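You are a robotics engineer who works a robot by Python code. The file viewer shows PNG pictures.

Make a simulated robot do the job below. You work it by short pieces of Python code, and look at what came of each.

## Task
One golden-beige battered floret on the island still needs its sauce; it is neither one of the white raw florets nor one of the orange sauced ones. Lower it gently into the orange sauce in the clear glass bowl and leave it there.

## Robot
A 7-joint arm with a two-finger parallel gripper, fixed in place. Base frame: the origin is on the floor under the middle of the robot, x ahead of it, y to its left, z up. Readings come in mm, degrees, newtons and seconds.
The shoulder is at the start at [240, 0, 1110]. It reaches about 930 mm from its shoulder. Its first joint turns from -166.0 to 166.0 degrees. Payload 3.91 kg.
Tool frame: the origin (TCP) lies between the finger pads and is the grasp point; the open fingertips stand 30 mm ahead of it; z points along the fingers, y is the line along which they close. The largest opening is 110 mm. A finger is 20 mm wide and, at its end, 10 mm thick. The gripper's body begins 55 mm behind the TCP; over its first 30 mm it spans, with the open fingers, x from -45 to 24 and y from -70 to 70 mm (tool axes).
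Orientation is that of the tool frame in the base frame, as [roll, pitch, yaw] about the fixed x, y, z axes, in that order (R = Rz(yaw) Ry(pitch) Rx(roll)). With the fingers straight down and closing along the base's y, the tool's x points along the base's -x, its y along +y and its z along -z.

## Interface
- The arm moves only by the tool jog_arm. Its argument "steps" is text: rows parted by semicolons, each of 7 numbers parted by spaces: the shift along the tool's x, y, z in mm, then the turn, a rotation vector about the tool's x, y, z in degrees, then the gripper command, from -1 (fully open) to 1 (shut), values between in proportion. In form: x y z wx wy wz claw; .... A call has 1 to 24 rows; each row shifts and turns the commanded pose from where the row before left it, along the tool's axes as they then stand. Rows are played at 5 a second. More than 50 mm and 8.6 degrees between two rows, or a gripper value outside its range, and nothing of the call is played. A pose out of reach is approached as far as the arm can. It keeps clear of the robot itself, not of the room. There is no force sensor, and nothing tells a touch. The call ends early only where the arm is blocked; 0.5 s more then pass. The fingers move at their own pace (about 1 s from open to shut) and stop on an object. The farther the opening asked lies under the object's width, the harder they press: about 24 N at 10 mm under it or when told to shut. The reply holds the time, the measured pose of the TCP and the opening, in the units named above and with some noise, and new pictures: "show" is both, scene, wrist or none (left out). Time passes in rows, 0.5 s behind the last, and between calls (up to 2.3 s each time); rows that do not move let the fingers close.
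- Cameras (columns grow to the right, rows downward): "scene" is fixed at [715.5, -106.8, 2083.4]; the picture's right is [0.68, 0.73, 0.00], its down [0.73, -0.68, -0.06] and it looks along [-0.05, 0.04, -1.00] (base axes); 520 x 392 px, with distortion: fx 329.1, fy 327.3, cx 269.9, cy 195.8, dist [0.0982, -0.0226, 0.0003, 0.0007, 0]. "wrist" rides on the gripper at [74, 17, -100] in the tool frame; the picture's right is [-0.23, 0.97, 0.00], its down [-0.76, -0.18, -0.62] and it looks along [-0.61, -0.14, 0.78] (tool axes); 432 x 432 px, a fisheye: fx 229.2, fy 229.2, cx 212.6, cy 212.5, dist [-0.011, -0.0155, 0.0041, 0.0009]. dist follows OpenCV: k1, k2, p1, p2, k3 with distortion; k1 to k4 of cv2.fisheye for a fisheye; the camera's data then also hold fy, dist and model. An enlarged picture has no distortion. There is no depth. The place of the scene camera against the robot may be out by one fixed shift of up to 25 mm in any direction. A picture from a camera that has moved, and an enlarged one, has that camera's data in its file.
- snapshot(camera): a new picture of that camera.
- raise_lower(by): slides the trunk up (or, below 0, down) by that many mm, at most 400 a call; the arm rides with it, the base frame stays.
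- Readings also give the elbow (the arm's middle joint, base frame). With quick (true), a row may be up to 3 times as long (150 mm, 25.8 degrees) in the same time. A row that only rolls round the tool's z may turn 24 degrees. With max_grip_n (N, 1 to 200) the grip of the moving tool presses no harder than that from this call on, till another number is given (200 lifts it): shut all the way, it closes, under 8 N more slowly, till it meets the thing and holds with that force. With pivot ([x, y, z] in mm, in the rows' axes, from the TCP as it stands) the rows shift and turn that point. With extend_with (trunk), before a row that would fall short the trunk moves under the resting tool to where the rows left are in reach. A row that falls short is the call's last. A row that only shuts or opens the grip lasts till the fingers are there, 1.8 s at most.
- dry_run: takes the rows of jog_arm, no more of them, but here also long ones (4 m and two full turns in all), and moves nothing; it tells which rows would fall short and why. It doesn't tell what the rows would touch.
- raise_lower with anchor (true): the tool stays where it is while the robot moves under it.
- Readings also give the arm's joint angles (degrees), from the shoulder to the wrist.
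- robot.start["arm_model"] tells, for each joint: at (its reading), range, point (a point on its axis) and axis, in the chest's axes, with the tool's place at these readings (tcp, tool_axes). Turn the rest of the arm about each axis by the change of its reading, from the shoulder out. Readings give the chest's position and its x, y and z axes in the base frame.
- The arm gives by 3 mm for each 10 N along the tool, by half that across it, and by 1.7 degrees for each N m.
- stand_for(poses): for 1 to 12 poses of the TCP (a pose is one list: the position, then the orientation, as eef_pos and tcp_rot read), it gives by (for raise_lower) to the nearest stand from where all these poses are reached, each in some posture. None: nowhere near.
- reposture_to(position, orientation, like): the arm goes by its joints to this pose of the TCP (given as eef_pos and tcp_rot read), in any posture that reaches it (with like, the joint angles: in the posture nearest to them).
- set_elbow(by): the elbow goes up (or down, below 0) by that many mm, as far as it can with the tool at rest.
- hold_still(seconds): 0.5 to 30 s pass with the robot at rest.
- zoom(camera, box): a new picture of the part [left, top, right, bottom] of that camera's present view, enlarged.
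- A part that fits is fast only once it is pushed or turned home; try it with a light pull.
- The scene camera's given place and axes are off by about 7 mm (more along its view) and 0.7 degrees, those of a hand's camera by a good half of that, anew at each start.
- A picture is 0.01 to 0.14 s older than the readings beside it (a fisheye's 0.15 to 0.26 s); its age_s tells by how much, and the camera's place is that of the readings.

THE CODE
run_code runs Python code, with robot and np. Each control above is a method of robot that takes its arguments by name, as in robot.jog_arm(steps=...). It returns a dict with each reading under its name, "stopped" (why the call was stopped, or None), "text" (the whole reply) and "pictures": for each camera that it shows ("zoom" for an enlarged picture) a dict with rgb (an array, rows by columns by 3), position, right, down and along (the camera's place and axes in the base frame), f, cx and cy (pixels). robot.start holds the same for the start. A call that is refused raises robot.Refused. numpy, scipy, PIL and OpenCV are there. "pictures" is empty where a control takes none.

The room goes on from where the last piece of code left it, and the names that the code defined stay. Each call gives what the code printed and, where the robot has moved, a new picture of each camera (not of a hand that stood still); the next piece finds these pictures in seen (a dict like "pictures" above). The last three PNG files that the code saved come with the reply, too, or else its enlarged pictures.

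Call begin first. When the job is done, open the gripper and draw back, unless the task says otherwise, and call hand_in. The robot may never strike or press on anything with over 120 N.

Request:
begin()

```text
The code runs in /workdir/runs/start0.
t: 0.0
eef_pos: [479.8, -278.7, 1188.8]
tcp_rot: [-180.0, 0.0, -179.8]
opening: 110.2
joint angles: [-9.3, 105.9, 55.0, 111.3, 60.0, 114.5, 66.3]
elbow: [581.5, 27.7, 1227.2]
trunk travel left (down, up): [-625.0, 57.0]
chest position: [139.7, 0.3, 1110.0]
chest axes: [[1.0, 0.0004, 0.0], [-0.0004, 1.0, 0.0], [0.0, 0.0, 1.0]]
at 0 s; pictures: scene, wrist
```

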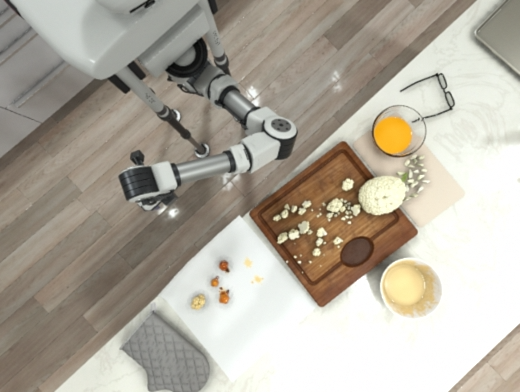

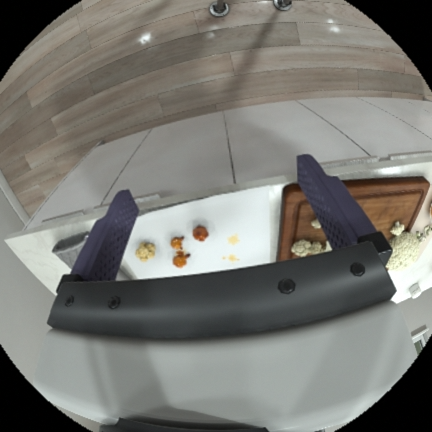

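```python
print(robot.start.keys())
print(robot.start['arm_model'])
for k,v in robot.start['pictures'].items():
    print(k,{a:b for a,b in v.items() if a!='rgb'})
z1=robot.zoom(camera='scene',box=[170,240,270,330])
z2=robot.zoom(camera='scene',box=[355,85,455,175])
z3=robot.zoom(camera='scene',box=[240,130,450,330])
for z in (z1,z2,z3):
    print({a:b for a,b in z['pictures']['zoom'].items() if a!='rgb'}, z['pictures']['zoom']['rgb'].shape)
print(z3['text'])
```

```text
dict_keys(['stopped', 'text', 't', 'eef_pos', 'tcp_rot', 'opening', 'joint angles', 'elbow', 'trunk travel left (down, up)', 'chest position', 'chest axes', 'pictures', 'arm_model'])
{'at': [-9.32, 105.9, 54.97, 111.28, 59.97, 114.46, 66.26], 'range': [[-164.0, 164.0], [-66.0, 124.0], [-147.0, 147.0], [2.0, 147.0], [-164.0, 164.0], [-115.0, 115.0], [-172.0, 172.0]], 'point': [[100.0, 0.0, 100.0], [100.0, 0.0, 0.0], [202.5, 16.8, 29.6], [440.9, 26.7, 118.1], [429.7, -74.9, 182.0], [340.2, -278.8, 283.6], [340.2, -278.9, 213.6]], 'axis': [[0.0, 0.0, -1.0], [0.162, -0.9868, 0.0], [0.949, 0.1558, 0.274], [0.3144, -0.5301, -0.7875], [-0.3655, -0.8332, 0.415], [0.9158, -0.4015, 0.0004], [-0.0001, -0.0011, -1.0]], 'slides': [False, False, False, False, False, False, False], 'tcp': [340.2, -279.0, 78.6], 'tool_axes': [[-1.0, -0.0012, 0.0001], [-0.0012, 1.0, -0.0011], [-0.0001, -0.0011, -1.0]]}
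scene {'position': array([ 715.5, -106.8, 2083.4]), 'right': array([0.6837, 0.7298, 0.    ]), 'down': array([ 0.7284, -0.6823, -0.0621]), 'along': array([-0.0453,  0.0425, -0.9981]), 'f': 329.1, 'cx': 269.9, 'cy': 195.8, 'fy': 327.3, 'dist': array([ 0.0982, -0.0226,  0.0003,  0.0007,  0.    ]), 'model': 'radial', 'age_s': 0.098}
wrist {'position': array([ 406.5, -261.3, 1288.4]), 'right': array([ 0.2261,  0.9741, -0.0017]), 'down': array([ 0.7619, -0.1757,  0.6233]), 'along': array([ 0.6069, -0.1422, -0.782 ]), 'f': 229.2, 'cx': 212.6, 'cy': 212.5, 'fy': 229.2, 'dist': array([-0.011 , -0.0155,  0.0041,  0.0009]), 'model': 'fisheye', 'age_s': 0.174}
{'position': array([ 715.5, -106.8, 2083.4]), 'right': array([0.6837, 0.7298, 0.    ]), 'down': array([ 0.7284, -0.6823, -0.0621]), 'along': array([-0.0453,  0.0425, -0.9981]), 'f': 1450.0, 'cx': 477.6, 'cy': -194.0, 'age_s': 0.098} (392, 520, 3)
{'position': array([ 715.5, -106.8, 2083.4]), 'right': array([0.6837, 0.7298, 0.    ]), 'down': array([ 0.7284, -0.6823, -0.0621]), 'along': array([-0.0453,  0.0425, -0.9981]), 'f': 1444.8, 'cx': -318.6, 'cy': 480.9, 'age_s': 0.098} (392, 520, 3)
{'position': array([ 715.5, -106.8, 2083.4]), 'right': array([0.6837, 0.7298, 0.    ]), 'down': array([ 0.7284, -0.6823, -0.0621]), 'along': array([-0.0453,  0.0425, -0.9981]), 'f': 648.6, 'cx': 116.7, 'cy': 129.7, 'age_s': 0.098} (392, 520, 3)
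1.97 times; it has an f, cx and cy of its own
at 0 s; pictures: 002_zoom.png, 003_zoom.png, 004_zoom.png
```

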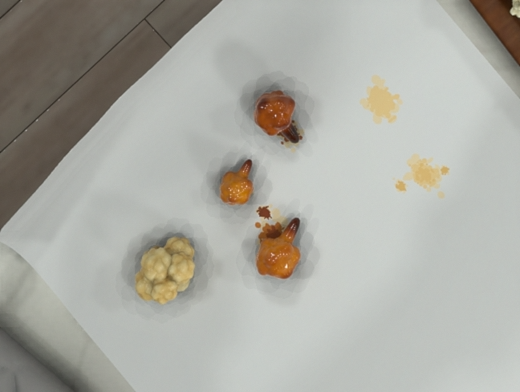

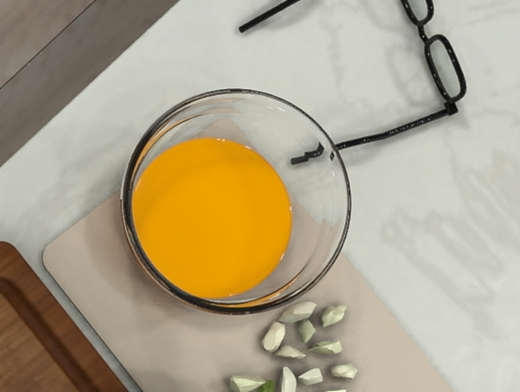

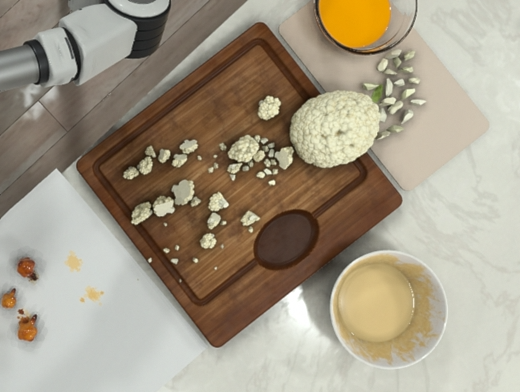

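```python
import cv2
from PIL import Image
from scipy.spatial.transform import Rotation as Rot
np.set_printoptions(precision=2,suppress=True)
def ray(p,u,v):
    K=np.array([[p['f'],0,p['cx']],[0,p.get('fy',p['f']),p['cy']],[0,0,1.]])
    pt=np.array([[[u,v]]],float)
    m=p.get('model')
    if m=='fisheye': n=cv2.fisheye.undistortPoints(pt,K,np.array(p['dist'],float))[0,0]
    elif m=='radial': n=cv2.undistortPoints(pt,K,np.array(p['dist'],float))[0,0]
    else: n=[(u-p['cx'])/p['f'],(v-p['cy'])/p['f']]
    d=n[0]*p['right']+n[1]*p['down']+p['along']
    return np.array(p['position'],float),d/np.linalg.norm(d)
def proj(p,X):
    X=np.atleast_2d(np.array(X,float))-p['position']
    c=np.stack([X@p['right'],X@p['down'],X@p['along']],1)
    K=np.array([[p['f'],0,p['cx']],[0,p.get('fy',p['f']),p['cy']],[0,0,1.]])
    m=p.get('model')
    if m=='fisheye': return cv2.fisheye.projectPoints(c[None],np.zeros(3),np.zeros(3),K,np.array(p['dist'],float))[0].reshape(-1,2)
    return cv2.projectPoints(c,np.zeros(3),np.zeros(3),K,np.array(p['dist'],float) if m=='radial' else None)[0].reshape(-1,2)
def onz(p,u,v,z):
    o,d=ray(p,u,v); return o+d*(z-o[2])/d[2]
def tri(rs):
    A=np.zeros((3,3));b=np.zeros(3)
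    for o,d in rs:
        M=np.eye(3)-np.outer(d,d);A+=M;b+=M@o
    X=np.linalg.solve(A,b)
    return X,[round(float(np.linalg.norm(np.cross(X-o,d))),1) for o,d in rs]
S0=robot.start['pictures']['scene'];W0=robot.start['pictures']['wrist']
Z1=z1['pictures']['zoom'];Z2=z2['pictures']['zoom'];Z3=z3['pictures']['zoom']
for n,a,b in [('fl',(165,270),(145.5,251)),('s1',(275,112),(200,233)),('s2',(236,187),(177,243)),('s3',(277,257),(180,261)),('spot',(381,100),(233,240))]:
    print(n,tri([ray(Z1,*a),ray(W0,*b)]))
for z in (900,950,1000):
    print(z,onz(Z2,237,201,z),onz(Z2,122,201,z),onz(Z2,352,201,z),onz(Z2,212,218,z))
w=robot.zoom(camera='wrist',box=[120,200,260,290]);WZ0=w['pictures']['zoom']
```

```text
fl (array([ 756.99, -493.27,  938.09]), [11.8, 11.8])
s1 (array([ 728.91, -351.21,  934.15]), [13.0, 13.0])
s2 (array([ 749.65, -411.63,  933.07]), [11.7, 11.7])
s3 (array([ 811.17, -425.  ,  933.54]), [12.1, 12.1])
spot (array([ 781.69, -287.4 ,  917.27]), [13.8, 13.8])
900 [807.32 439.65 900.  ] [742.01 369.93 900.  ] [872.63 509.36 900.  ] [803.34 414.47 900.  ]
950 [803.44 416.56 950.  ] [740.89 349.79 950.  ] [865.99 483.33 950.  ] [799.63 392.45 950.  ]
1000 [ 799.56  393.47 1000.  ] [ 739.77  329.65 1000.  ] [ 859.35  457.29 1000.  ] [ 795.92  370.42 1000.  ]
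at 0 s; pictures: 005_zoom.png
```

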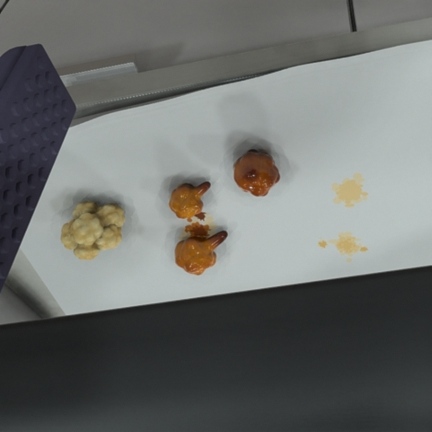

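```python
last=robot.start
grip=-1.0
def Rm(rpy): return Rot.from_euler('xyz',rpy,degrees=True)
def cur(): return np.array(last['eef_pos'],float),Rm(last['tcp_rot'])
def down(yaw=0,tilt=0):
    # fingers down; yaw about base z from the start orientation; tilt about tool y
    return Rot.from_euler('z',yaw,degrees=True)*Rm([180,0,180])*Rot.from_euler('y',tilt,degrees=True)
def rows_to(p1,R1,step=30,astep=6,g=None,p0=None,R0=None,ease=True):
    if p0 is None: p0,R0=cur()
    g=grip if g is None else g
    p1=np.array(p1,float)
    rv=(R0.inv()*R1).as_rotvec()
    n=max(np.linalg.norm(p1-p0)/step,np.degrees(np.linalg.norm(rv))/astep)
    n=max(1,int(np.ceil(n)))
    if ease and n>=3:
        w=np.array([0.35,0.7]+[1]*(n-2)+[0.7,0.35]) 
    else: w=np.ones(n)
    s=np.cumsum(w)/w.sum()
    rows=[];pp,Rp=p0,R0
    for t in s:
        p=p0+(p1-p0)*t;R=R0*Rot.from_rotvec(rv*t)
        d=Rp.inv().apply(p-pp);r=np.degrees((Rp.inv()*R).as_rotvec())
        rows.append(list(d)+list(r)+[g]);pp,Rp=p,R
    return rows
def fmt(rows): return '; '.join(' '.join('%.3f'%v for v in r) for r in rows)
def status(r):
    print('t',r['t'],'pos',r['eef_pos'],'rot',r['tcp_rot'],'open',r['opening'],'elbow',r['elbow'],'q',r['joint angles'],'stopped',r['stopped'])
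def play(rows,**kw):
    global last
    for i in range(0,len(rows),24):
        last=robot.jog_arm(steps=fmt(rows[i:i+24]),**kw)
        if last['stopped']: print(last['text']);break
    status(last);return last
def move(p,R,step=30,astep=6,g=None,**kw):
    return play(rows_to(p,R,step,astep,g),**kw)
def dry(p,R):
    rows=rows_to(p,R,60,12,ease=False)
    print(robot.dry_run(steps=fmt(rows[:24]))['text'])
dry([720,-480,1100],down(0))
print(robot.stand_for(poses=[[757,-493,930,180,0,180],[757,-493,1150,180,0,180],[800,400,1150,180,0,180],[800,400,950,180,0,180]])['text'])
```

```text
every row is in reach
by: None
at 0 s; pictures: scene, wrist
```

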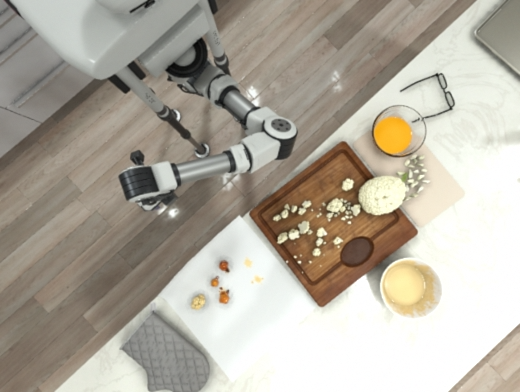

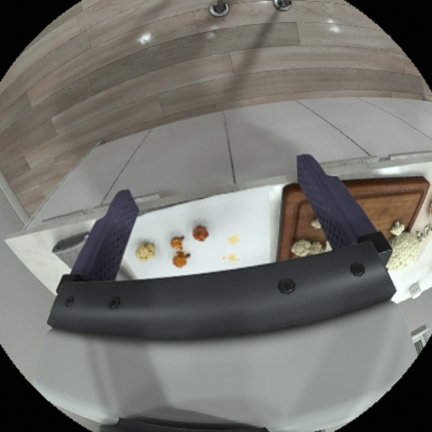

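```python
for P in ([757,-493,930],[757,-493,1050],[757,-493,1150],[800,400,1150],[800,400,1080],[800,400,950]):
    out=[]
    for yaw in (180,135,-135,90,-90):
        r=robot.stand_for(poses=[P+[180,0,yaw]])
        out.append((yaw,r.get('by')))
    print(P,out)
```

```text
[757, -493, 930] [(180, None), (135, None), (-135, None), (90, None), (-90, None)]
[757, -493, 1050] [(180, None), (135, None), (-135, None), (90, None), (-90, None)]
[757, -493, 1150] [(180, None), (135, None), (-135, None), (90, None), (-90, None)]
[800, 400, 1150] [(180, None), (135, None), (-135, None), (90, None), (-90, None)]
[800, 400, 1080] [(180, None), (135, None), (-135, None), (90, None), (-90, None)]
[800, 400, 950] [(180, None), (135, None), (-135, None), (90, None), (-90, None)]
at 0 s; pictures: scene, wrist
```

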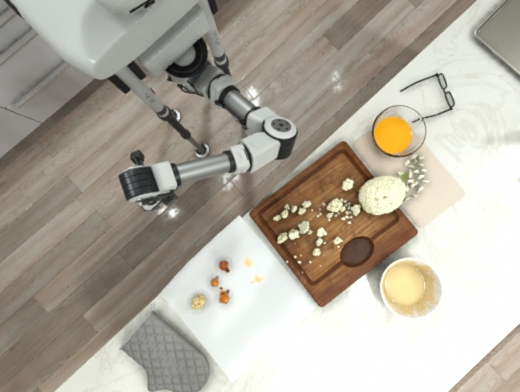

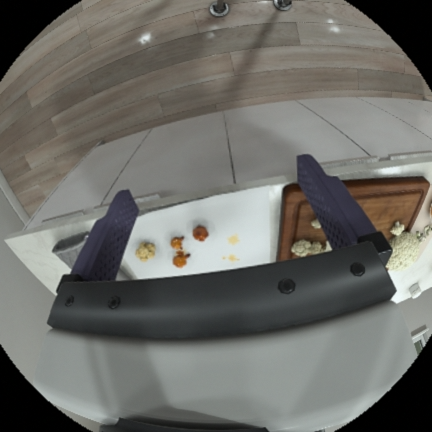

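```python
r=robot.stand_for(poses=[list(last['eef_pos'])+list(last['tcp_rot'])]);print(r)
r=robot.stand_for(poses=[[800,400,950,180,0,180]]);print(r)
r=robot.stand_for(poses=[[720,-480,1100,180,0,180]]);print(r)
for P,R in [([757,-493,930],down(0)),([757,-493,1100],down(0)),([800,400,950],down(0)),([800,400,1100],down(0))]:
    print(P);dry(P,R)
```

```text
{'stopped': None, 'text': 'by: 0.0', 'by': 0.0, 'pictures': {}}
{'stopped': None, 'text': 'by: None', 'by': None, 'pictures': {}}
{'stopped': None, 'text': 'by: None', 'by': None, 'pictures': {}}
[757, -493, 930]
every row is in reach
[757, -493, 1100]
would fall short: row 7 (row 7: the arm is stretched; short by 21.0 mm and 0.0 degrees; no clear posture reaches the last pose from here; it does with the tool turned by [-30.0, 0.0, 0.0] degrees about the base axes; with extend_with the robot looks for a place from which the rows are in reach)
[800, 400, 950]
would fall short: row 13, 14 (row 13: joint 7 at its end (1 is at the shoulder); short by 45.0 mm and 0.0 degrees; another posture of the arm reaches the last pose; with extend_with the robot looks for a place from which the rows are in reach)
[800, 400, 1100]
would fall short: row 12, 13 (row 12: joint 6, 7 at its end (1 is at the shoulder); short by 54.0 mm and 0.0 degrees; another posture of the arm reaches the last pose; with extend_with the robot looks for a place from which the rows are in reach)
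at 0 s; pictures: scene, wrist
```

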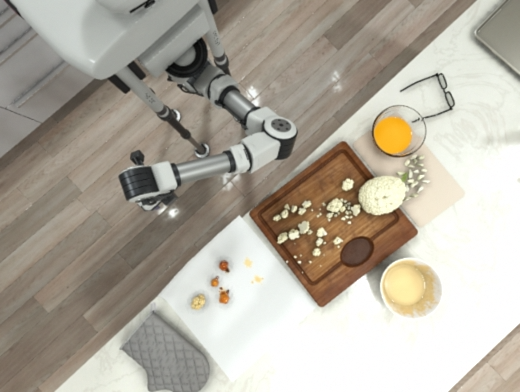

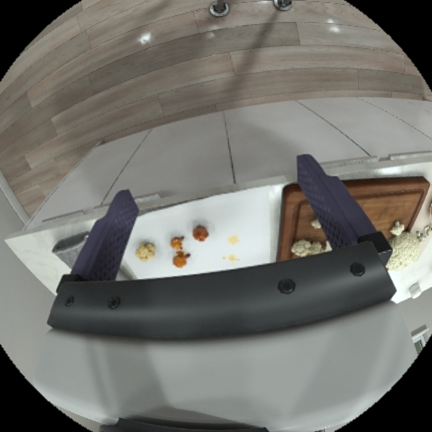

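```python
dry([700,-450,1070],down(-20,0))
r=move([700,-450,1070],down(-20,0),step=35,show='both')
WA=r['pictures']['wrist']
u,v=proj(WA,[757,-493,935])[0];print(u,v)
ZA=robot.zoom(camera='wrist',box=[int(u-45),int(v-45),int(u+45),int(v+45)])['pictures']['zoom']
```

```text
every row is in reach
t 2.7 pos [699.4, -451.3, 1070.6] rot [-179.8, -0.2, 159.6] open 110.2 elbow [570.0, -120.4, 1196.3] q [14.8, 103.3, 84.1, 57.4, 81.5, 102.0, 126.4] stopped None
209.5820806331171 187.16431779460845
at 3 s; pictures: scene, wrist, 050_zoom.png
```

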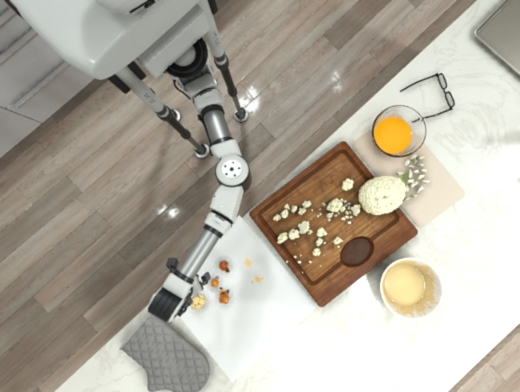

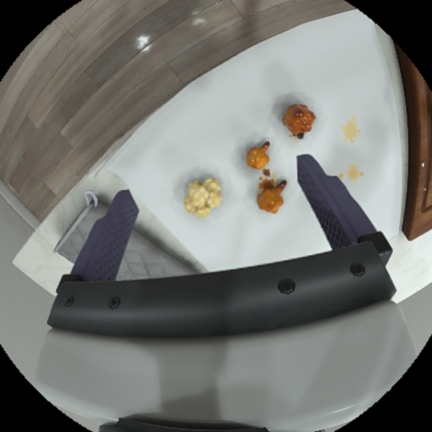

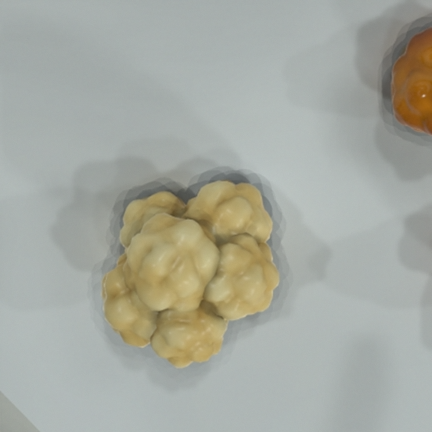

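```python
print('fl',tri([ray(WZ0,92,229),ray(ZA,190,272)]))
for n,a,b in [('s1',(256,172),(298,119)),('s2',(186,201),(258,158)),('s3',(195,255),(270,199)),('spot',(350,190),(351,129)),('spot2',(346,244),(354,173)),('drop',(199,230),(266,183))]:
    print(n,tri([ray(WZ0,*a),ray(WA,*b)]))
dry([735,-520,1030],down(-50,-12))
```

```text
fl (array([ 766.61, -511.37,  931.41]), [1.6, 1.6])
s1 (array([ 735.81, -363.96,  930.54]), [1.4, 1.4])
s2 (array([ 756.11, -426.86,  928.55]), [1.8, 1.8])
s3 (array([ 812.98, -438.47,  935.07]), [0.6, 0.6])
spot (array([ 785.8 , -298.86,  916.7 ]), [1.7, 1.7])
spot2 (array([ 850.88, -313.52,  917.77]), [2.3, 2.3])
drop (array([ 800.21, -433.54,  918.47]), [0.4, 0.4])
every row is in reach
at 3 s; pictures: scene, wrist
```

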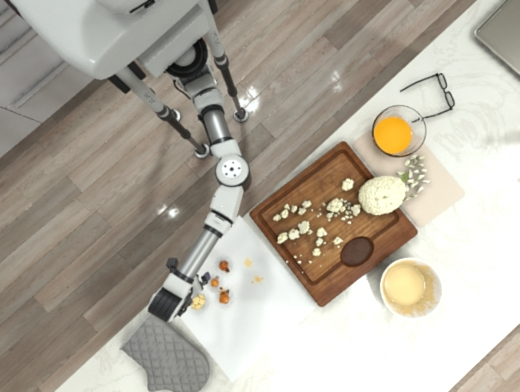

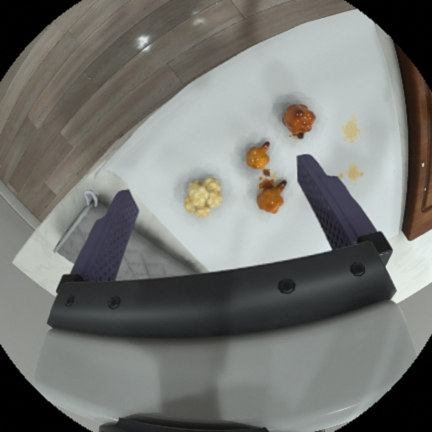

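```python
def path(wps,step=35,astep=6,g=None):
    p0,R0=cur();rows=[]
    for p,R in wps:
        rows+=rows_to(p,R,step,astep,g,p0,R0,ease=False);p0,R0=np.array(p,float),R
    return rows
def drypath(wps):
    rows=path(wps,120,25)
    print(len(rows),robot.dry_run(steps=fmt(rows))['text'])
wps=[([690,-380,1160],down(-20,-8)),([720,0,1170],down(10,-10)),([700,310,1150],down(35,-10))]
drypath(wps)
```

```text
8 every row is in reach
at 3 s; pictures: scene, wrist
```

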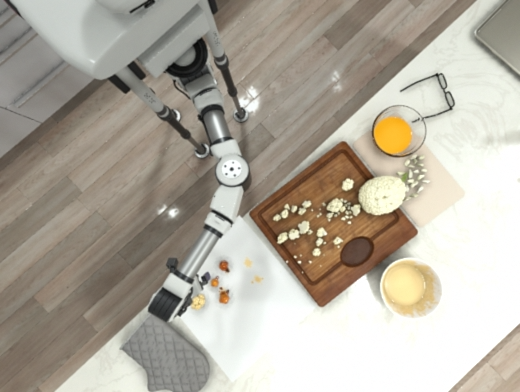

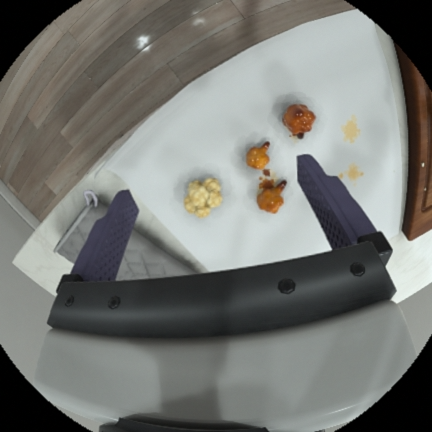

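```python
r=play(path(wps[:2]),show='both');WB0=r['pictures']['wrist']
Image.fromarray(WB0['rgb']).save('wb0.png')
r=move(*wps[2],show='both');WB1=r['pictures']['wrist']
u,v=proj(WB1,[812,385,970])[0];print(u,v)
ZB1=robot.zoom(camera='wrist',box=[int(u-85),int(v-85),int(u+85),int(v+85)])['pictures']['zoom']
Image.fromarray(ZB1['rgb']).resize((864,864),Image.LANCZOS).save('zb1.png')
```

```text
t 6.2 pos [716.5, -4.0, 1171.8] rot [-180.0, 10.1, -169.8] open 110.2 elbow [465.0, 249.9, 1240.5] q [-53.5, 109.3, 65.5, 100.6, 74.7, 104.4, 117.0] stopped None
t 9.1 pos [701.8, 313.5, 1148.7] rot [-179.7, 10.0, -145.0] open 110.2 elbow [338.1, 332.4, 1215.5] q [-79.1, 105.6, 70.3, 85.8, 82.2, 102.9, 135.2] stopped None
224.59755404969934 177.56106575153356
at 9 s; pictures: scene, wrist, wb0.png, zb1.png
```

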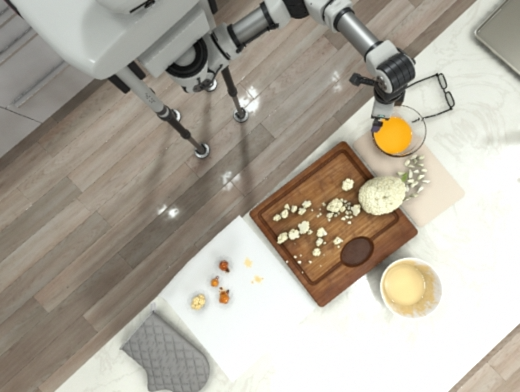

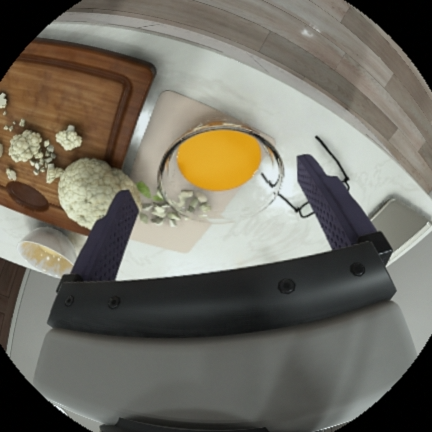

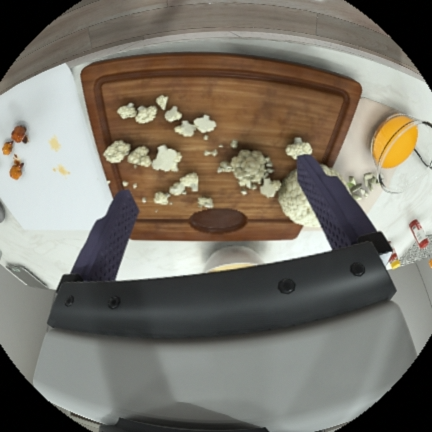

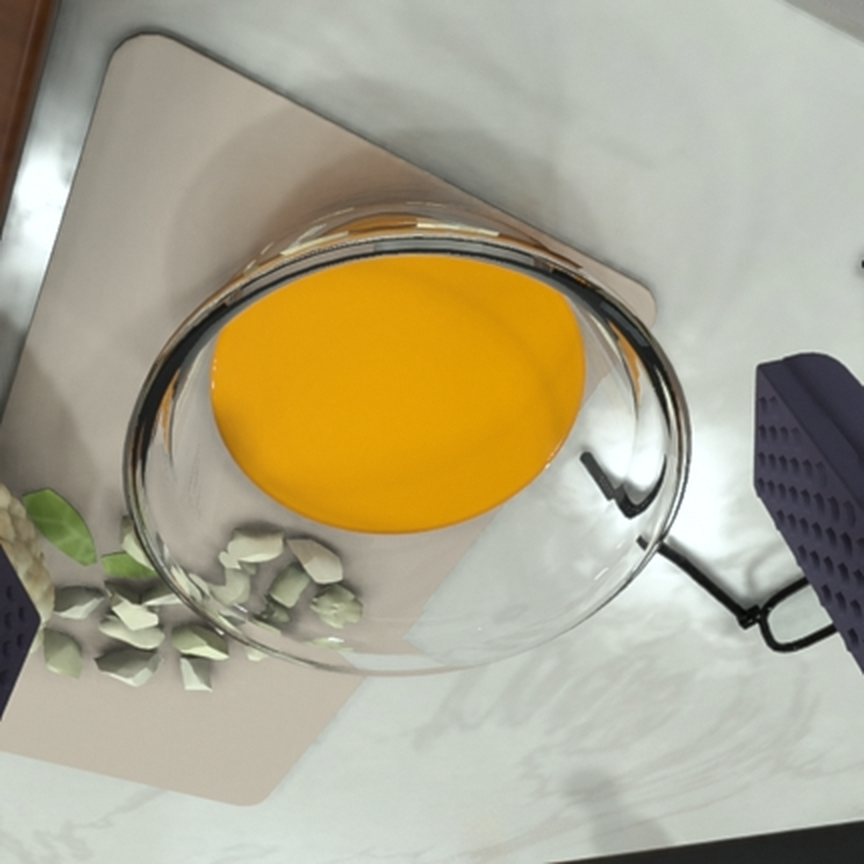

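```python
dry([830,400,1130],down(35,-10))
r=move([830,400,1130],down(35,-10),show='both');WB2=r['pictures']['wrist']
u,v=proj(WB2,[812,385,980])[0];print(u,v)
ZB2=robot.zoom(camera='wrist',box=[int(u-100),max(0,int(v-100)),int(u+100),int(v+100)])['pictures']['zoom']
Image.fromarray(ZB2['rgb']).resize((864,864),Image.LANCZOS).save('zb2.png')
```

```text
every row is in reach
t 11.1 pos [827.1, 399.4, 1129.6] rot [179.7, 10.1, -144.7] open 110.2 elbow [478.4, 243.3, 1215.4] q [-51.5, 106.4, 81.2, 33.4, 91.5, 98.9, 162.1] stopped None
197.81398399787219 87.5349775387226
at 11 s; pictures: scene, wrist, zb2.png
```

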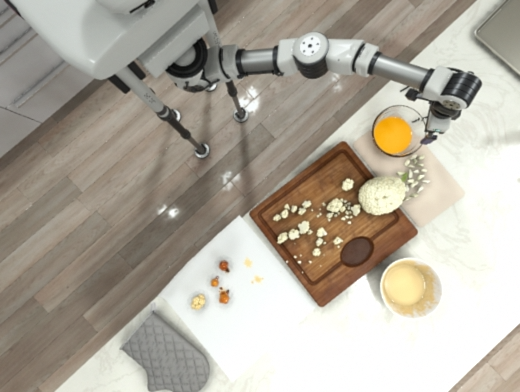

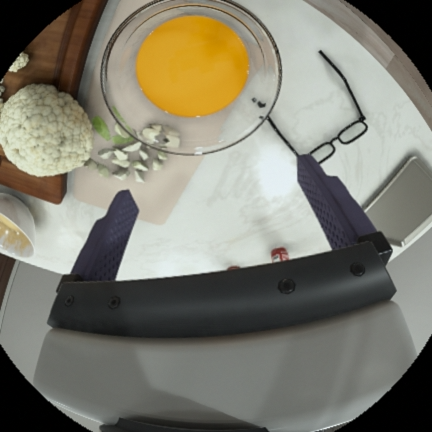

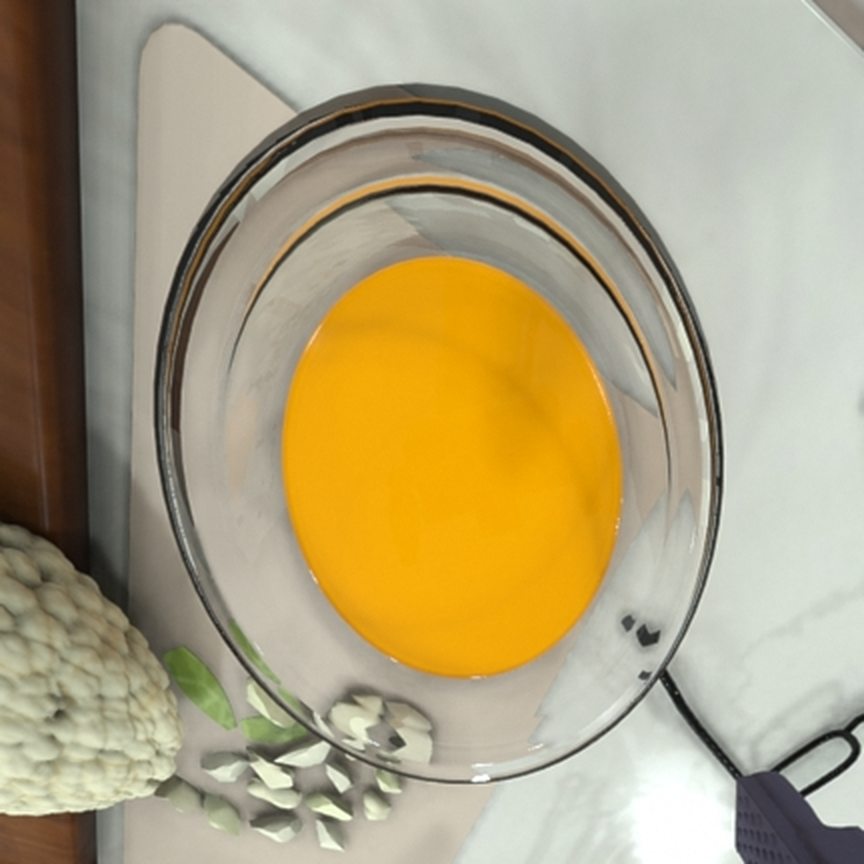

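```python
from scipy.optimize import least_squares
def fitc(obs,x0):
    def f(x):
        e=[]
        for p,pts in obs:
            for u,v in pts:
                X=onz(p,u,v,x[2]);e.append(np.hypot(*(X[:2]-x[:2]))-x[3])
        return e
    s=least_squares(f,x0);return s.x,np.std(s.fun)
h=lambda L:[((u-.5)/2,(v-.5)/2) for u,v in L]
rim1=h([(123,480),(150,365),(691,440),(665,540),(560,636),(410,676),(250,650),(160,577),(660,340)])
rim2=h([(155,400),(415,84),(723,470),(480,783),(665,672),(235,655),(205,205),(640,205),(560,765),(330,748)])
rim=fitc([(ZB1,rim1),(ZB2,rim2)],[812,385,1000,85]);print('rim',rim)
def sauce_pts(p):
    hsv=cv2.cvtColor(p['rgb'].astype(np.uint8),cv2.COLOR_RGB2HSV)
    m=((hsv[...,1]>200)&(hsv[...,2]>170)&(hsv[...,0]>12)&(hsv[...,0]<28)).astype(np.uint8)
    m=cv2.morphologyEx(m,cv2.MORPH_OPEN,np.ones((3,3)))
    c=max(cv2.findContours(m,cv2.RETR_EXTERNAL,cv2.CHAIN_APPROX_NONE)[0],key=cv2.contourArea)[:,0,:]
    return c
c1=sauce_pts(ZB1);c1=c1[c1[:,1]>175][::8];c2=sauce_pts(ZB2)[::10]
sau=fitc([(ZB1,c1),(ZB2,c2)],[812,385,950,60]);print('sauce',sau)
print('mat corner',tri([ray(ZB1,*h([(135,38)])[0]),ray(ZB2,*h([(165,25)])[0])]))
print('leaf tip',tri([ray(ZB1,*h([(95,560)])[0]),ray(ZB2,*h([(235,727)])[0])]))
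print('cauli',tri([ray(WB1,93,194),ray(WB2,45,130)]))
```

```text
rim (array([801.58, 373.51, 999.76,  88.26]), np.float64(0.5639205314898934))
sauce (array([800.33, 372.82, 945.57,  64.03]), np.float64(0.550453806922548))
mat corner (array([729.63, 263.85, 920.68]), [0.9, 0.9])
leaf tip (array([945.25, 289.89, 917.98]), [1.0, 1.0])
cauli (array([935.63, 183.16, 948.26]), [4.1, 4.1])
at 11 s; pictures: none, as the robot has not moved
```

```python
BOWL=np.array([801,373.])
wps=[([720,300,1160],down(35,-10)),([720,0,1170],down(10,-10)),([690,-380,1130],down(-10,-12))]
drypath(wps+[([680,-500,1010],down(0,-25))])
r=play(path(wps))
r=move([680,-500,1010],down(0,-25),show='both')
FL=np.array([766.6,-511.4,933])
def zfl(X=None,half=40,name=None):
    X=FL if X is None else X
    W=robot.snapshot(camera='wrist')['pictures']['wrist']
    u,v=proj(W,X)[0]
    Z=robot.zoom(camera='wrist',box=[int(u-half),max(0,int(v-half)),int(u+half),int(v+half)])['pictures']['zoom']
    if name: Image.fromarray(Z['rgb']).save(name)
    return Z
ZC=zfl(name='zc.png')
```

```text
11 every row is in reach
t 17.0 pos [688.9, -377.8, 1130.1] rot [179.7, 12.1, 169.6] open 110.2 elbow [573.0, -25.6, 1253.2] q [-1.2, 112.6, 82.3, 80.7, 80.3, 97.2, 109.2] stopped None
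t 19.2 pos [680.5, -501.6, 1011.0] rot [-179.9, 24.8, 179.8] open 110.2 elbow [562.3, -139.9, 1202.8] q [18.0, 106.0, 97.9, 73.3, 97.3, 87.3, 89.2] stopped None
at 19 s; pictures: scene, wrist, zc.png
```

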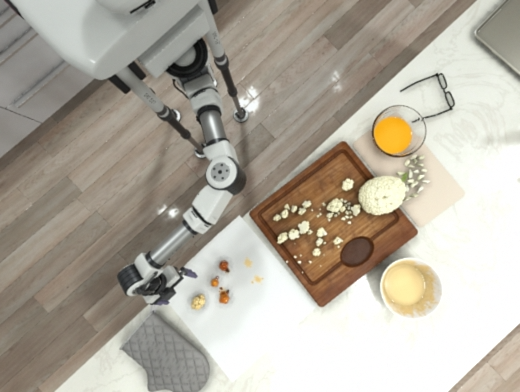

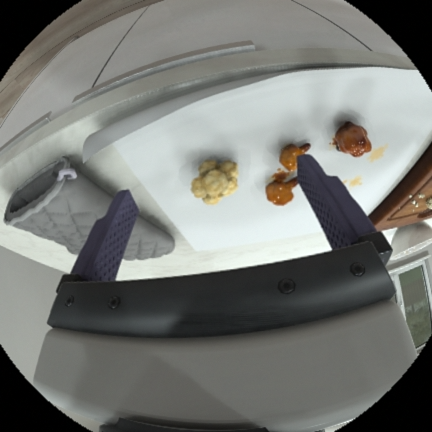

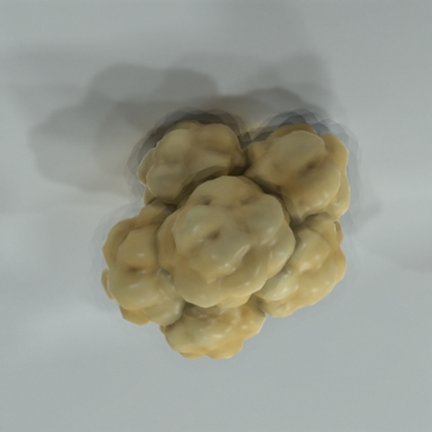

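```python
def lean(yaw,ang,az):
    # fingers lean by ang toward azimuth az
    ax=np.array([np.sin(np.radians(az)),-np.cos(np.radians(az)),0])
    return Rot.from_rotvec(ax*np.radians(ang))*down(yaw)
print(lean(0,20,0).apply([0,0,1]),down(0,-20).apply([0,0,1]))
A=([760,-450,1030],lean(-65,20,-65))
drypath([A])
r=move(*A)
ZD=zfl(name='zd.png')
B=([775,-560,1030],lean(60,18,-35))
drypath([B])
```

```text
[ 0.34  0.   -0.94] [ 0.34  0.   -0.94]
3 every row is in reach
t 22.2 pos [757.3, -448.4, 1029.7] rot [-179.9, 20.3, 115.4] open 110.2 elbow [592.8, -52.8, 1174.0] q [2.8, 100.1, 86.5, 69.6, 84.7, 76.6, 171.3] stopped None
5 every row is in reach
at 22 s; pictures: scene, wrist, zd.png
```

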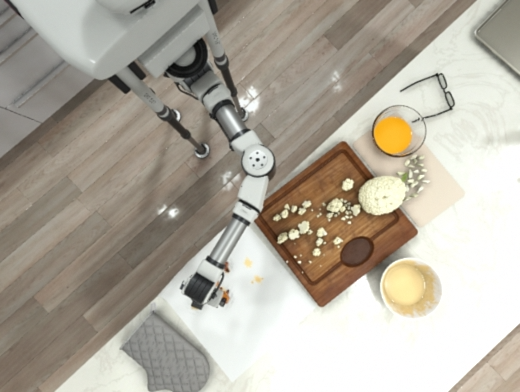

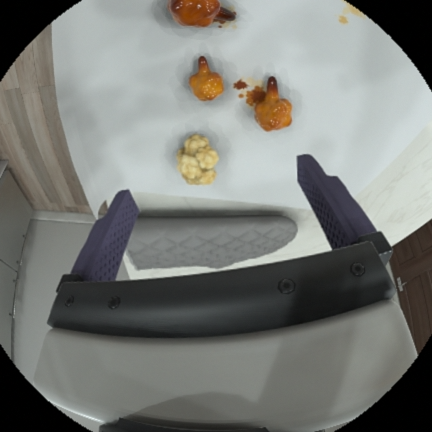

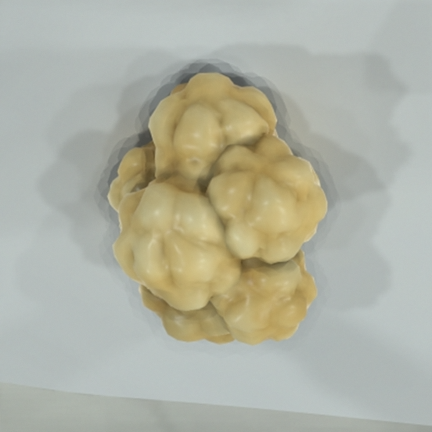

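```python
r=move(*B,astep=7)
ZE=zfl(name='ze.png')
for Z in (ZA,ZC,ZD,ZE): print(Z['position'],Z['f'])
```

```text
t 26.6 pos [777.0, -558.8, 1030.4] rot [-162.1, -1.7, -120.4] open 110.2 elbow [495.3, -247.9, 1168.3] q [38.6, 99.5, 92.5, 16.9, 91.0, 81.6, 64.5] stopped None
[ 636.7 -408.3 1170.3] 1048.1
[ 573.2 -483.5 1070. ] 1180.1
[ 730.2 -346.5 1096.3] 1135.4
[ 700.8 -596.8 1120.6] 1029.4
at 27 s; pictures: scene, wrist, ze.png
```

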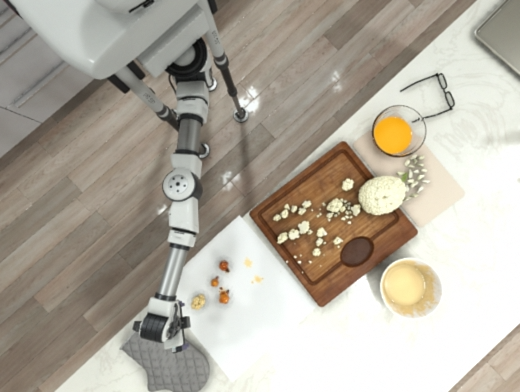

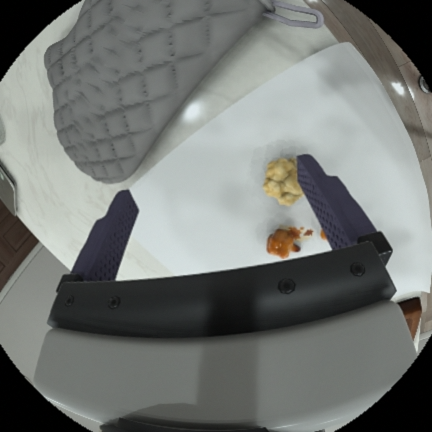

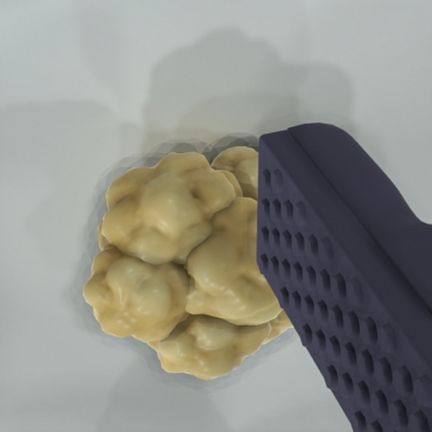

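```python
L={'C':[(ZC,226,241,68),(ZA,172,262,48),(ZD,177,246,62)],
'L1':[(ZC,192,172,52),(ZA,155,226,36),(ZD,158,190,50)],
'L2':[(ZC,297,180,53),(ZA,228,222,42),(ZD,213,132,60)],
'L3':[(ZC,295,262,52),(ZA,238,276,42),(ZD,266,198,60),(ZE,213,325,54)],
'L4':[(ZC,213,310,50),(ZA,189,329,38),(ZD,263,292,52),(ZE,137,286,53)],
'L5':[(ZC,157,268,55),(ZA,143,302,42),(ZD,190,290,53),(ZE,168,213,60)]}
LB={}
for k,o in L.items():
    X,e=tri([ray(p,u,v) for p,u,v,_ in o])
    rr=np.mean([r_*((X-p['position'])@p['along'])/p['f'] for p,u,v,r_ in o])
    LB[k]=(X,rr);print(k,X,e,round(rr,1))
Cs=np.array([LB[k][0] for k in LB]);Rs=np.array([LB[k][1] for k in LB])
ring=Cs[1:];n=np.linalg.svd(ring-ring.mean(0))[2][2];print('ring centre',ring.mean(0),'axis',n*np.sign(n[2]))
for yaw in range(-60,100,15):
    y=down(yaw).apply([0,1,0]);s=Cs@y
    i=np.argmax(s+Rs);j=np.argmin(s-Rs)
    print(yaw,round((s+Rs).max()-(s-Rs).min(),1),list(LB)[i],list(LB)[j],np.round(s+Rs-(s+Rs).max(),1),np.round((s-Rs).min()-(s-Rs),1))
```

```text
C [ 756.22 -507.64  942.84] [0.8, 0.5, 0.4] 12.4
L1 [ 753.41 -511.71  925.95] [2.2, 0.8, 1.7] 10.0
L2 [ 761.64 -493.08  927.81] [1.1, 0.4, 1.3] 11.1
L3 [ 771.59 -496.17  940.24] [1.1, 0.8, 1.0, 0.8] 10.9
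L4 [ 775.17 -514.63  946.37] [0.4, 0.7, 1.0, 1.8] 10.2
L5 [ 763.1  -522.42  941.44] [0.9, 0.4, 2.5, 2.4] 11.0
ring centre [ 764.98 -507.6   936.36] axis [-0.67  0.24  0.7 ]
-60 44.4 L3 L1 [-17.5 -24.4  -6.9   0.   -6.8 -20.4] [ -2.1   0.  -15.4 -22.6 -17.2  -2. ]
-45 46.5 L3 L5 [-17.5 -24.8  -4.7   0.  -11.2 -24.4] [ -4.2  -1.7 -19.7 -24.7 -14.8   0. ]
-30 48.9 L3 L5 [-16.1 -23.5  -2.2   0.  -14.9 -26.9] [ -8.   -5.4 -24.7 -27.1 -13.6   0. ]
-15 50.0 L2 L5 [-14.1 -21.2   0.   -0.5 -18.1 -28. ] [-11.1  -8.8 -27.9 -27.7 -11.4   0. ]
0 51.4 L2 L5 [-13.2 -19.7   0.   -3.2 -22.4 -29.4] [-13.4 -11.7 -29.3 -26.4  -8.6   0. ]
15 50.8 L2 L5 [-11.3 -16.9   0.   -5.7 -25.1 -28.7] [-14.7 -13.9 -28.7 -23.3  -5.2   0. ]
30 48.2 L2 L5 [ -8.5 -13.1   0.   -7.8 -26.2 -26.2] [-14.8 -15.1 -26.1 -18.6  -1.5   0. ]
45 46.1 L2 L4 [ -5.1  -8.4   0.   -9.4 -25.6 -21.8] [-16.1 -17.7 -24.  -14.9   0.   -2.2]
60 43.8 L2 L4 [ -1.2  -3.2   0.  -10.3 -23.3 -16. ] [-17.7 -20.5 -21.7 -11.6   0.   -5.7]
75 42.8 C L4 [  0.   -0.8  -2.8 -13.4 -22.3 -11.9] [-17.9 -22.  -17.8  -7.5   0.   -8.8]
90 42.0 L1 L4 [ -0.4   0.   -7.2 -17.3 -21.5  -8.7] [-16.8 -22.  -12.7  -2.9   0.  -11.3]
at 27 s; pictures: none, as the robot has not moved
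```

```python
RG=down(-20,-12);zt=RG.apply([0,0,1])
G=np.array([764.8,-508.3,941.])-15*zt
print(G,zt)
drypath([(G-70*zt,RG),(G,RG)])
grip=1-2*70/110
r=move(G-70*zt,RG,astep=7)
robot.hold_still(seconds=0.5)
def overlay(Z,pts,name,scale=2):
    im=cv2.resize(Z['rgb'].astype(np.uint8),None,fx=scale,fy=scale,interpolation=cv2.INTER_CUBIC)
    for X,c in pts:
        u,v=proj(Z,X)[0];cv2.circle(im,(int((u+.5)*scale),int((v+.5)*scale)),3,c,-1)
    Image.fromarray(im).save(name)
def tips(r):
    p=np.array(r['eef_pos']);R=Rm(r['tcp_rot']);o=r['opening']/2
    return [(p+R.apply([x,s*o,z]),(0,255,0)) for s in(-1,1) for x,z in [(-10,30),(0,30),(10,30),(0,0)]]
last=robot.hold_still(seconds=0.5);status(last)
ZF=robot.zoom(camera='wrist',box=[130,70,310,250])['pictures']['zoom']
overlay(ZF,[(c,(255,0,0)) for c in Cs]+tips(last),'o.png')
```

```text
[ 761.87 -507.23  955.67] [ 0.2  -0.07 -0.98]
5 every row is in reach
t 29.7 pos [747.2, -503.2, 1024.5] rot [179.7, 11.9, 159.8] open 70.0 elbow [554.4, -165.1, 1186.4] q [21.9, 101.5, 92.5, 48.2, 89.0, 88.4, 130.2] stopped None
t 30.7 pos [747.2, -503.3, 1024.4] rot [179.8, 11.9, 159.9] open 70.0 elbow [554.7, -167.1, 1180.1] q [21.9, 101.5, 92.5, 48.1, 89.0, 88.4, 130.1] stopped None
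at 31 s; pictures: scene, wrist, o.png
```

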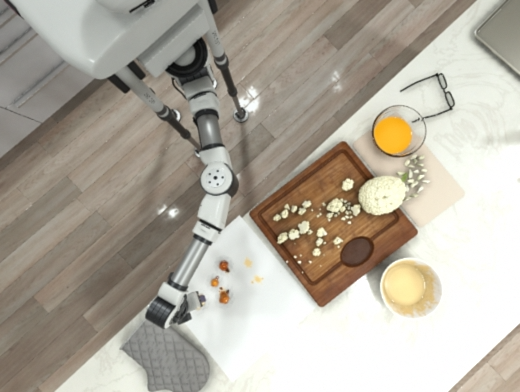

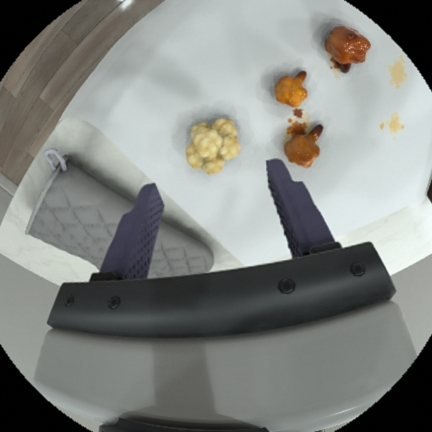

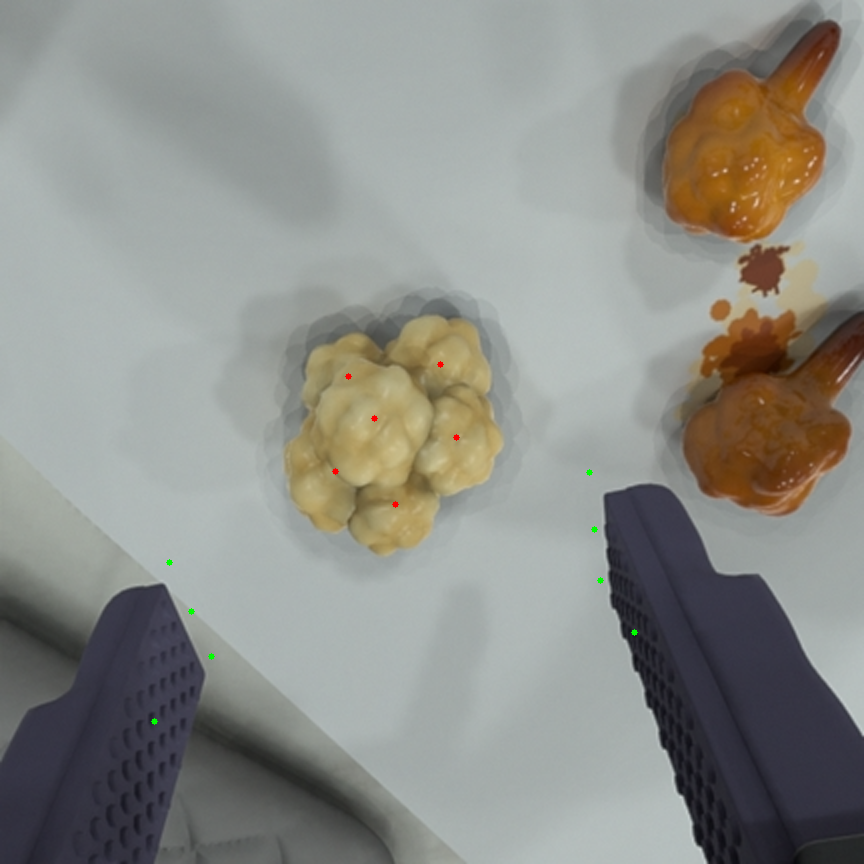

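```python
G=G+RG.apply([1,0,0])
r=move(G-22*zt,RG,step=12)
last=robot.hold_still(seconds=0.5);status(last)
ZG=robot.zoom(camera='wrist',box=[130,90,330,290])['pictures']['zoom']
overlay(ZG,[(c,(255,0,0)) for c in Cs]+tips(last),'o.png')
```

```text
t 32.4 pos [756.6, -504.4, 975.6] rot [179.8, 12.2, 160.1] open 70.0 elbow [559.5, -166.6, 1157.5] q [21.8, 97.8, 94.2, 48.0, 90.8, 84.2, 130.0] stopped None
t 32.9 pos [756.4, -504.3, 975.9] rot [179.9, 12.2, 160.1] open 70.0 elbow [559.5, -166.6, 1157.5] q [21.8, 97.8, 94.2, 48.0, 90.8, 84.2, 130.0] stopped None
at 33 s; pictures: scene, wrist, o.png
```

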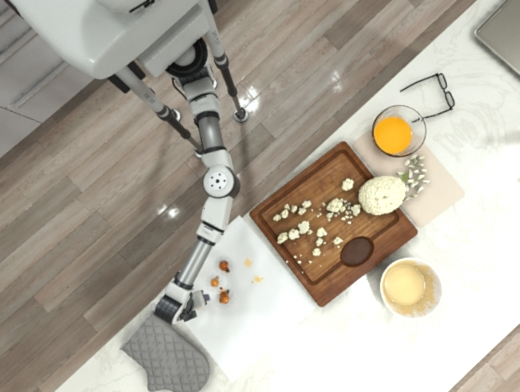

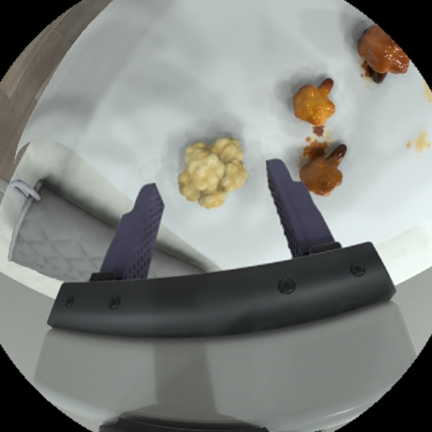

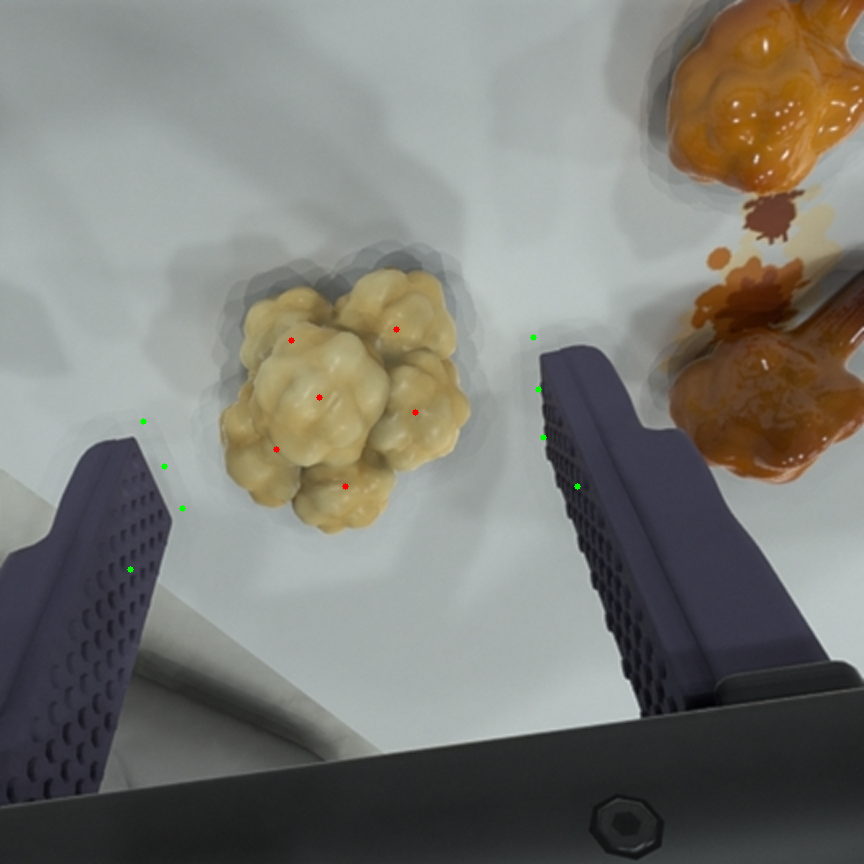

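```python
r=move(G,RG,step=7)
last=robot.hold_still(seconds=0.5);status(last)
ZH=robot.zoom(camera='wrist',box=[130,90,330,290])['pictures']['zoom']
overlay(ZH,[(c,(255,0,0)) for c in Cs]+tips(last),'o.png')
```

```text
t 34.4 pos [761.0, -507.9, 955.9] rot [179.9, 12.2, 160.1] open 70.0 elbow [559.5, -169.2, 1145.0] q [22.7, 96.2, 94.9, 46.3, 91.4, 82.7, 130.7] stopped None
t 34.9 pos [761.0, -507.9, 956.1] rot [179.9, 12.2, 160.1] open 70.0 elbow [559.5, -169.2, 1145.0] q [22.6, 96.2, 94.9, 46.3, 91.4, 82.7, 130.7] stopped None
at 35 s; pictures: scene, wrist, o.png
```

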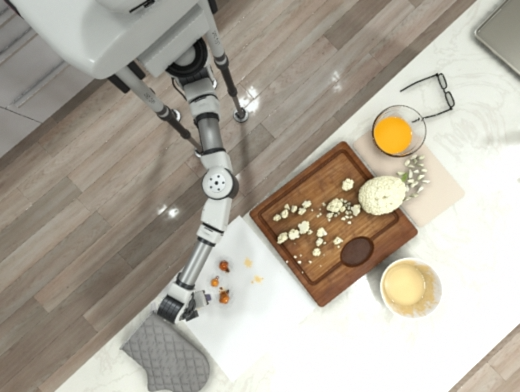

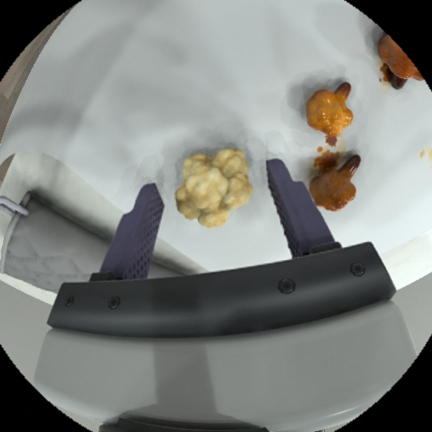

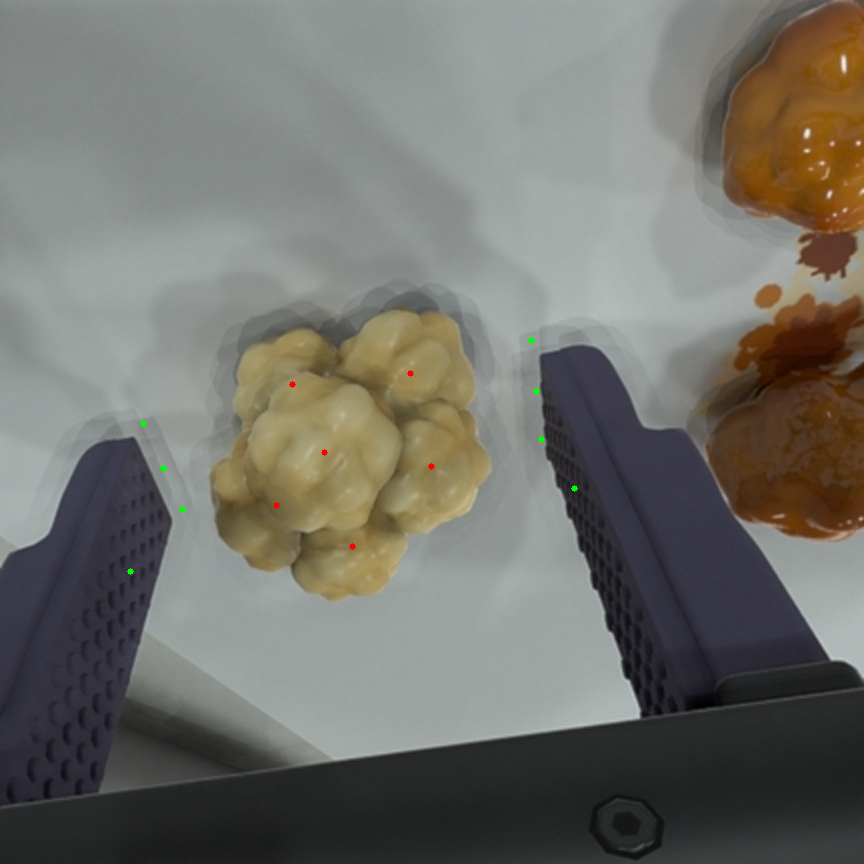

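```python
grip=1.0
r=play([[0,0,0,0,0,0,1]]*6,max_grip_n=7)
last=robot.hold_still(seconds=0.7);status(last)
ZI=robot.zoom(camera='wrist',box=[130,90,330,290])['pictures']['zoom']
overlay(ZI,[(c,(255,0,0)) for c in Cs]+tips(last),'o.png')
```

```text
t 37.9 pos [760.8, -507.7, 955.8] rot [-179.8, 12.0, 160.2] open 48.0 elbow [555.9, -171.3, 1146.5] q [22.8, 96.1, 94.7, 45.7, 91.2, 82.7, 131.2] stopped None
t 38.6 pos [760.8, -507.7, 955.8] rot [-179.7, 12.0, 160.2] open 48.0 elbow [555.9, -171.3, 1146.5] q [22.8, 96.1, 94.7, 45.7, 91.2, 82.7, 131.2] stopped None
at 39 s; pictures: scene, wrist, o.png
```

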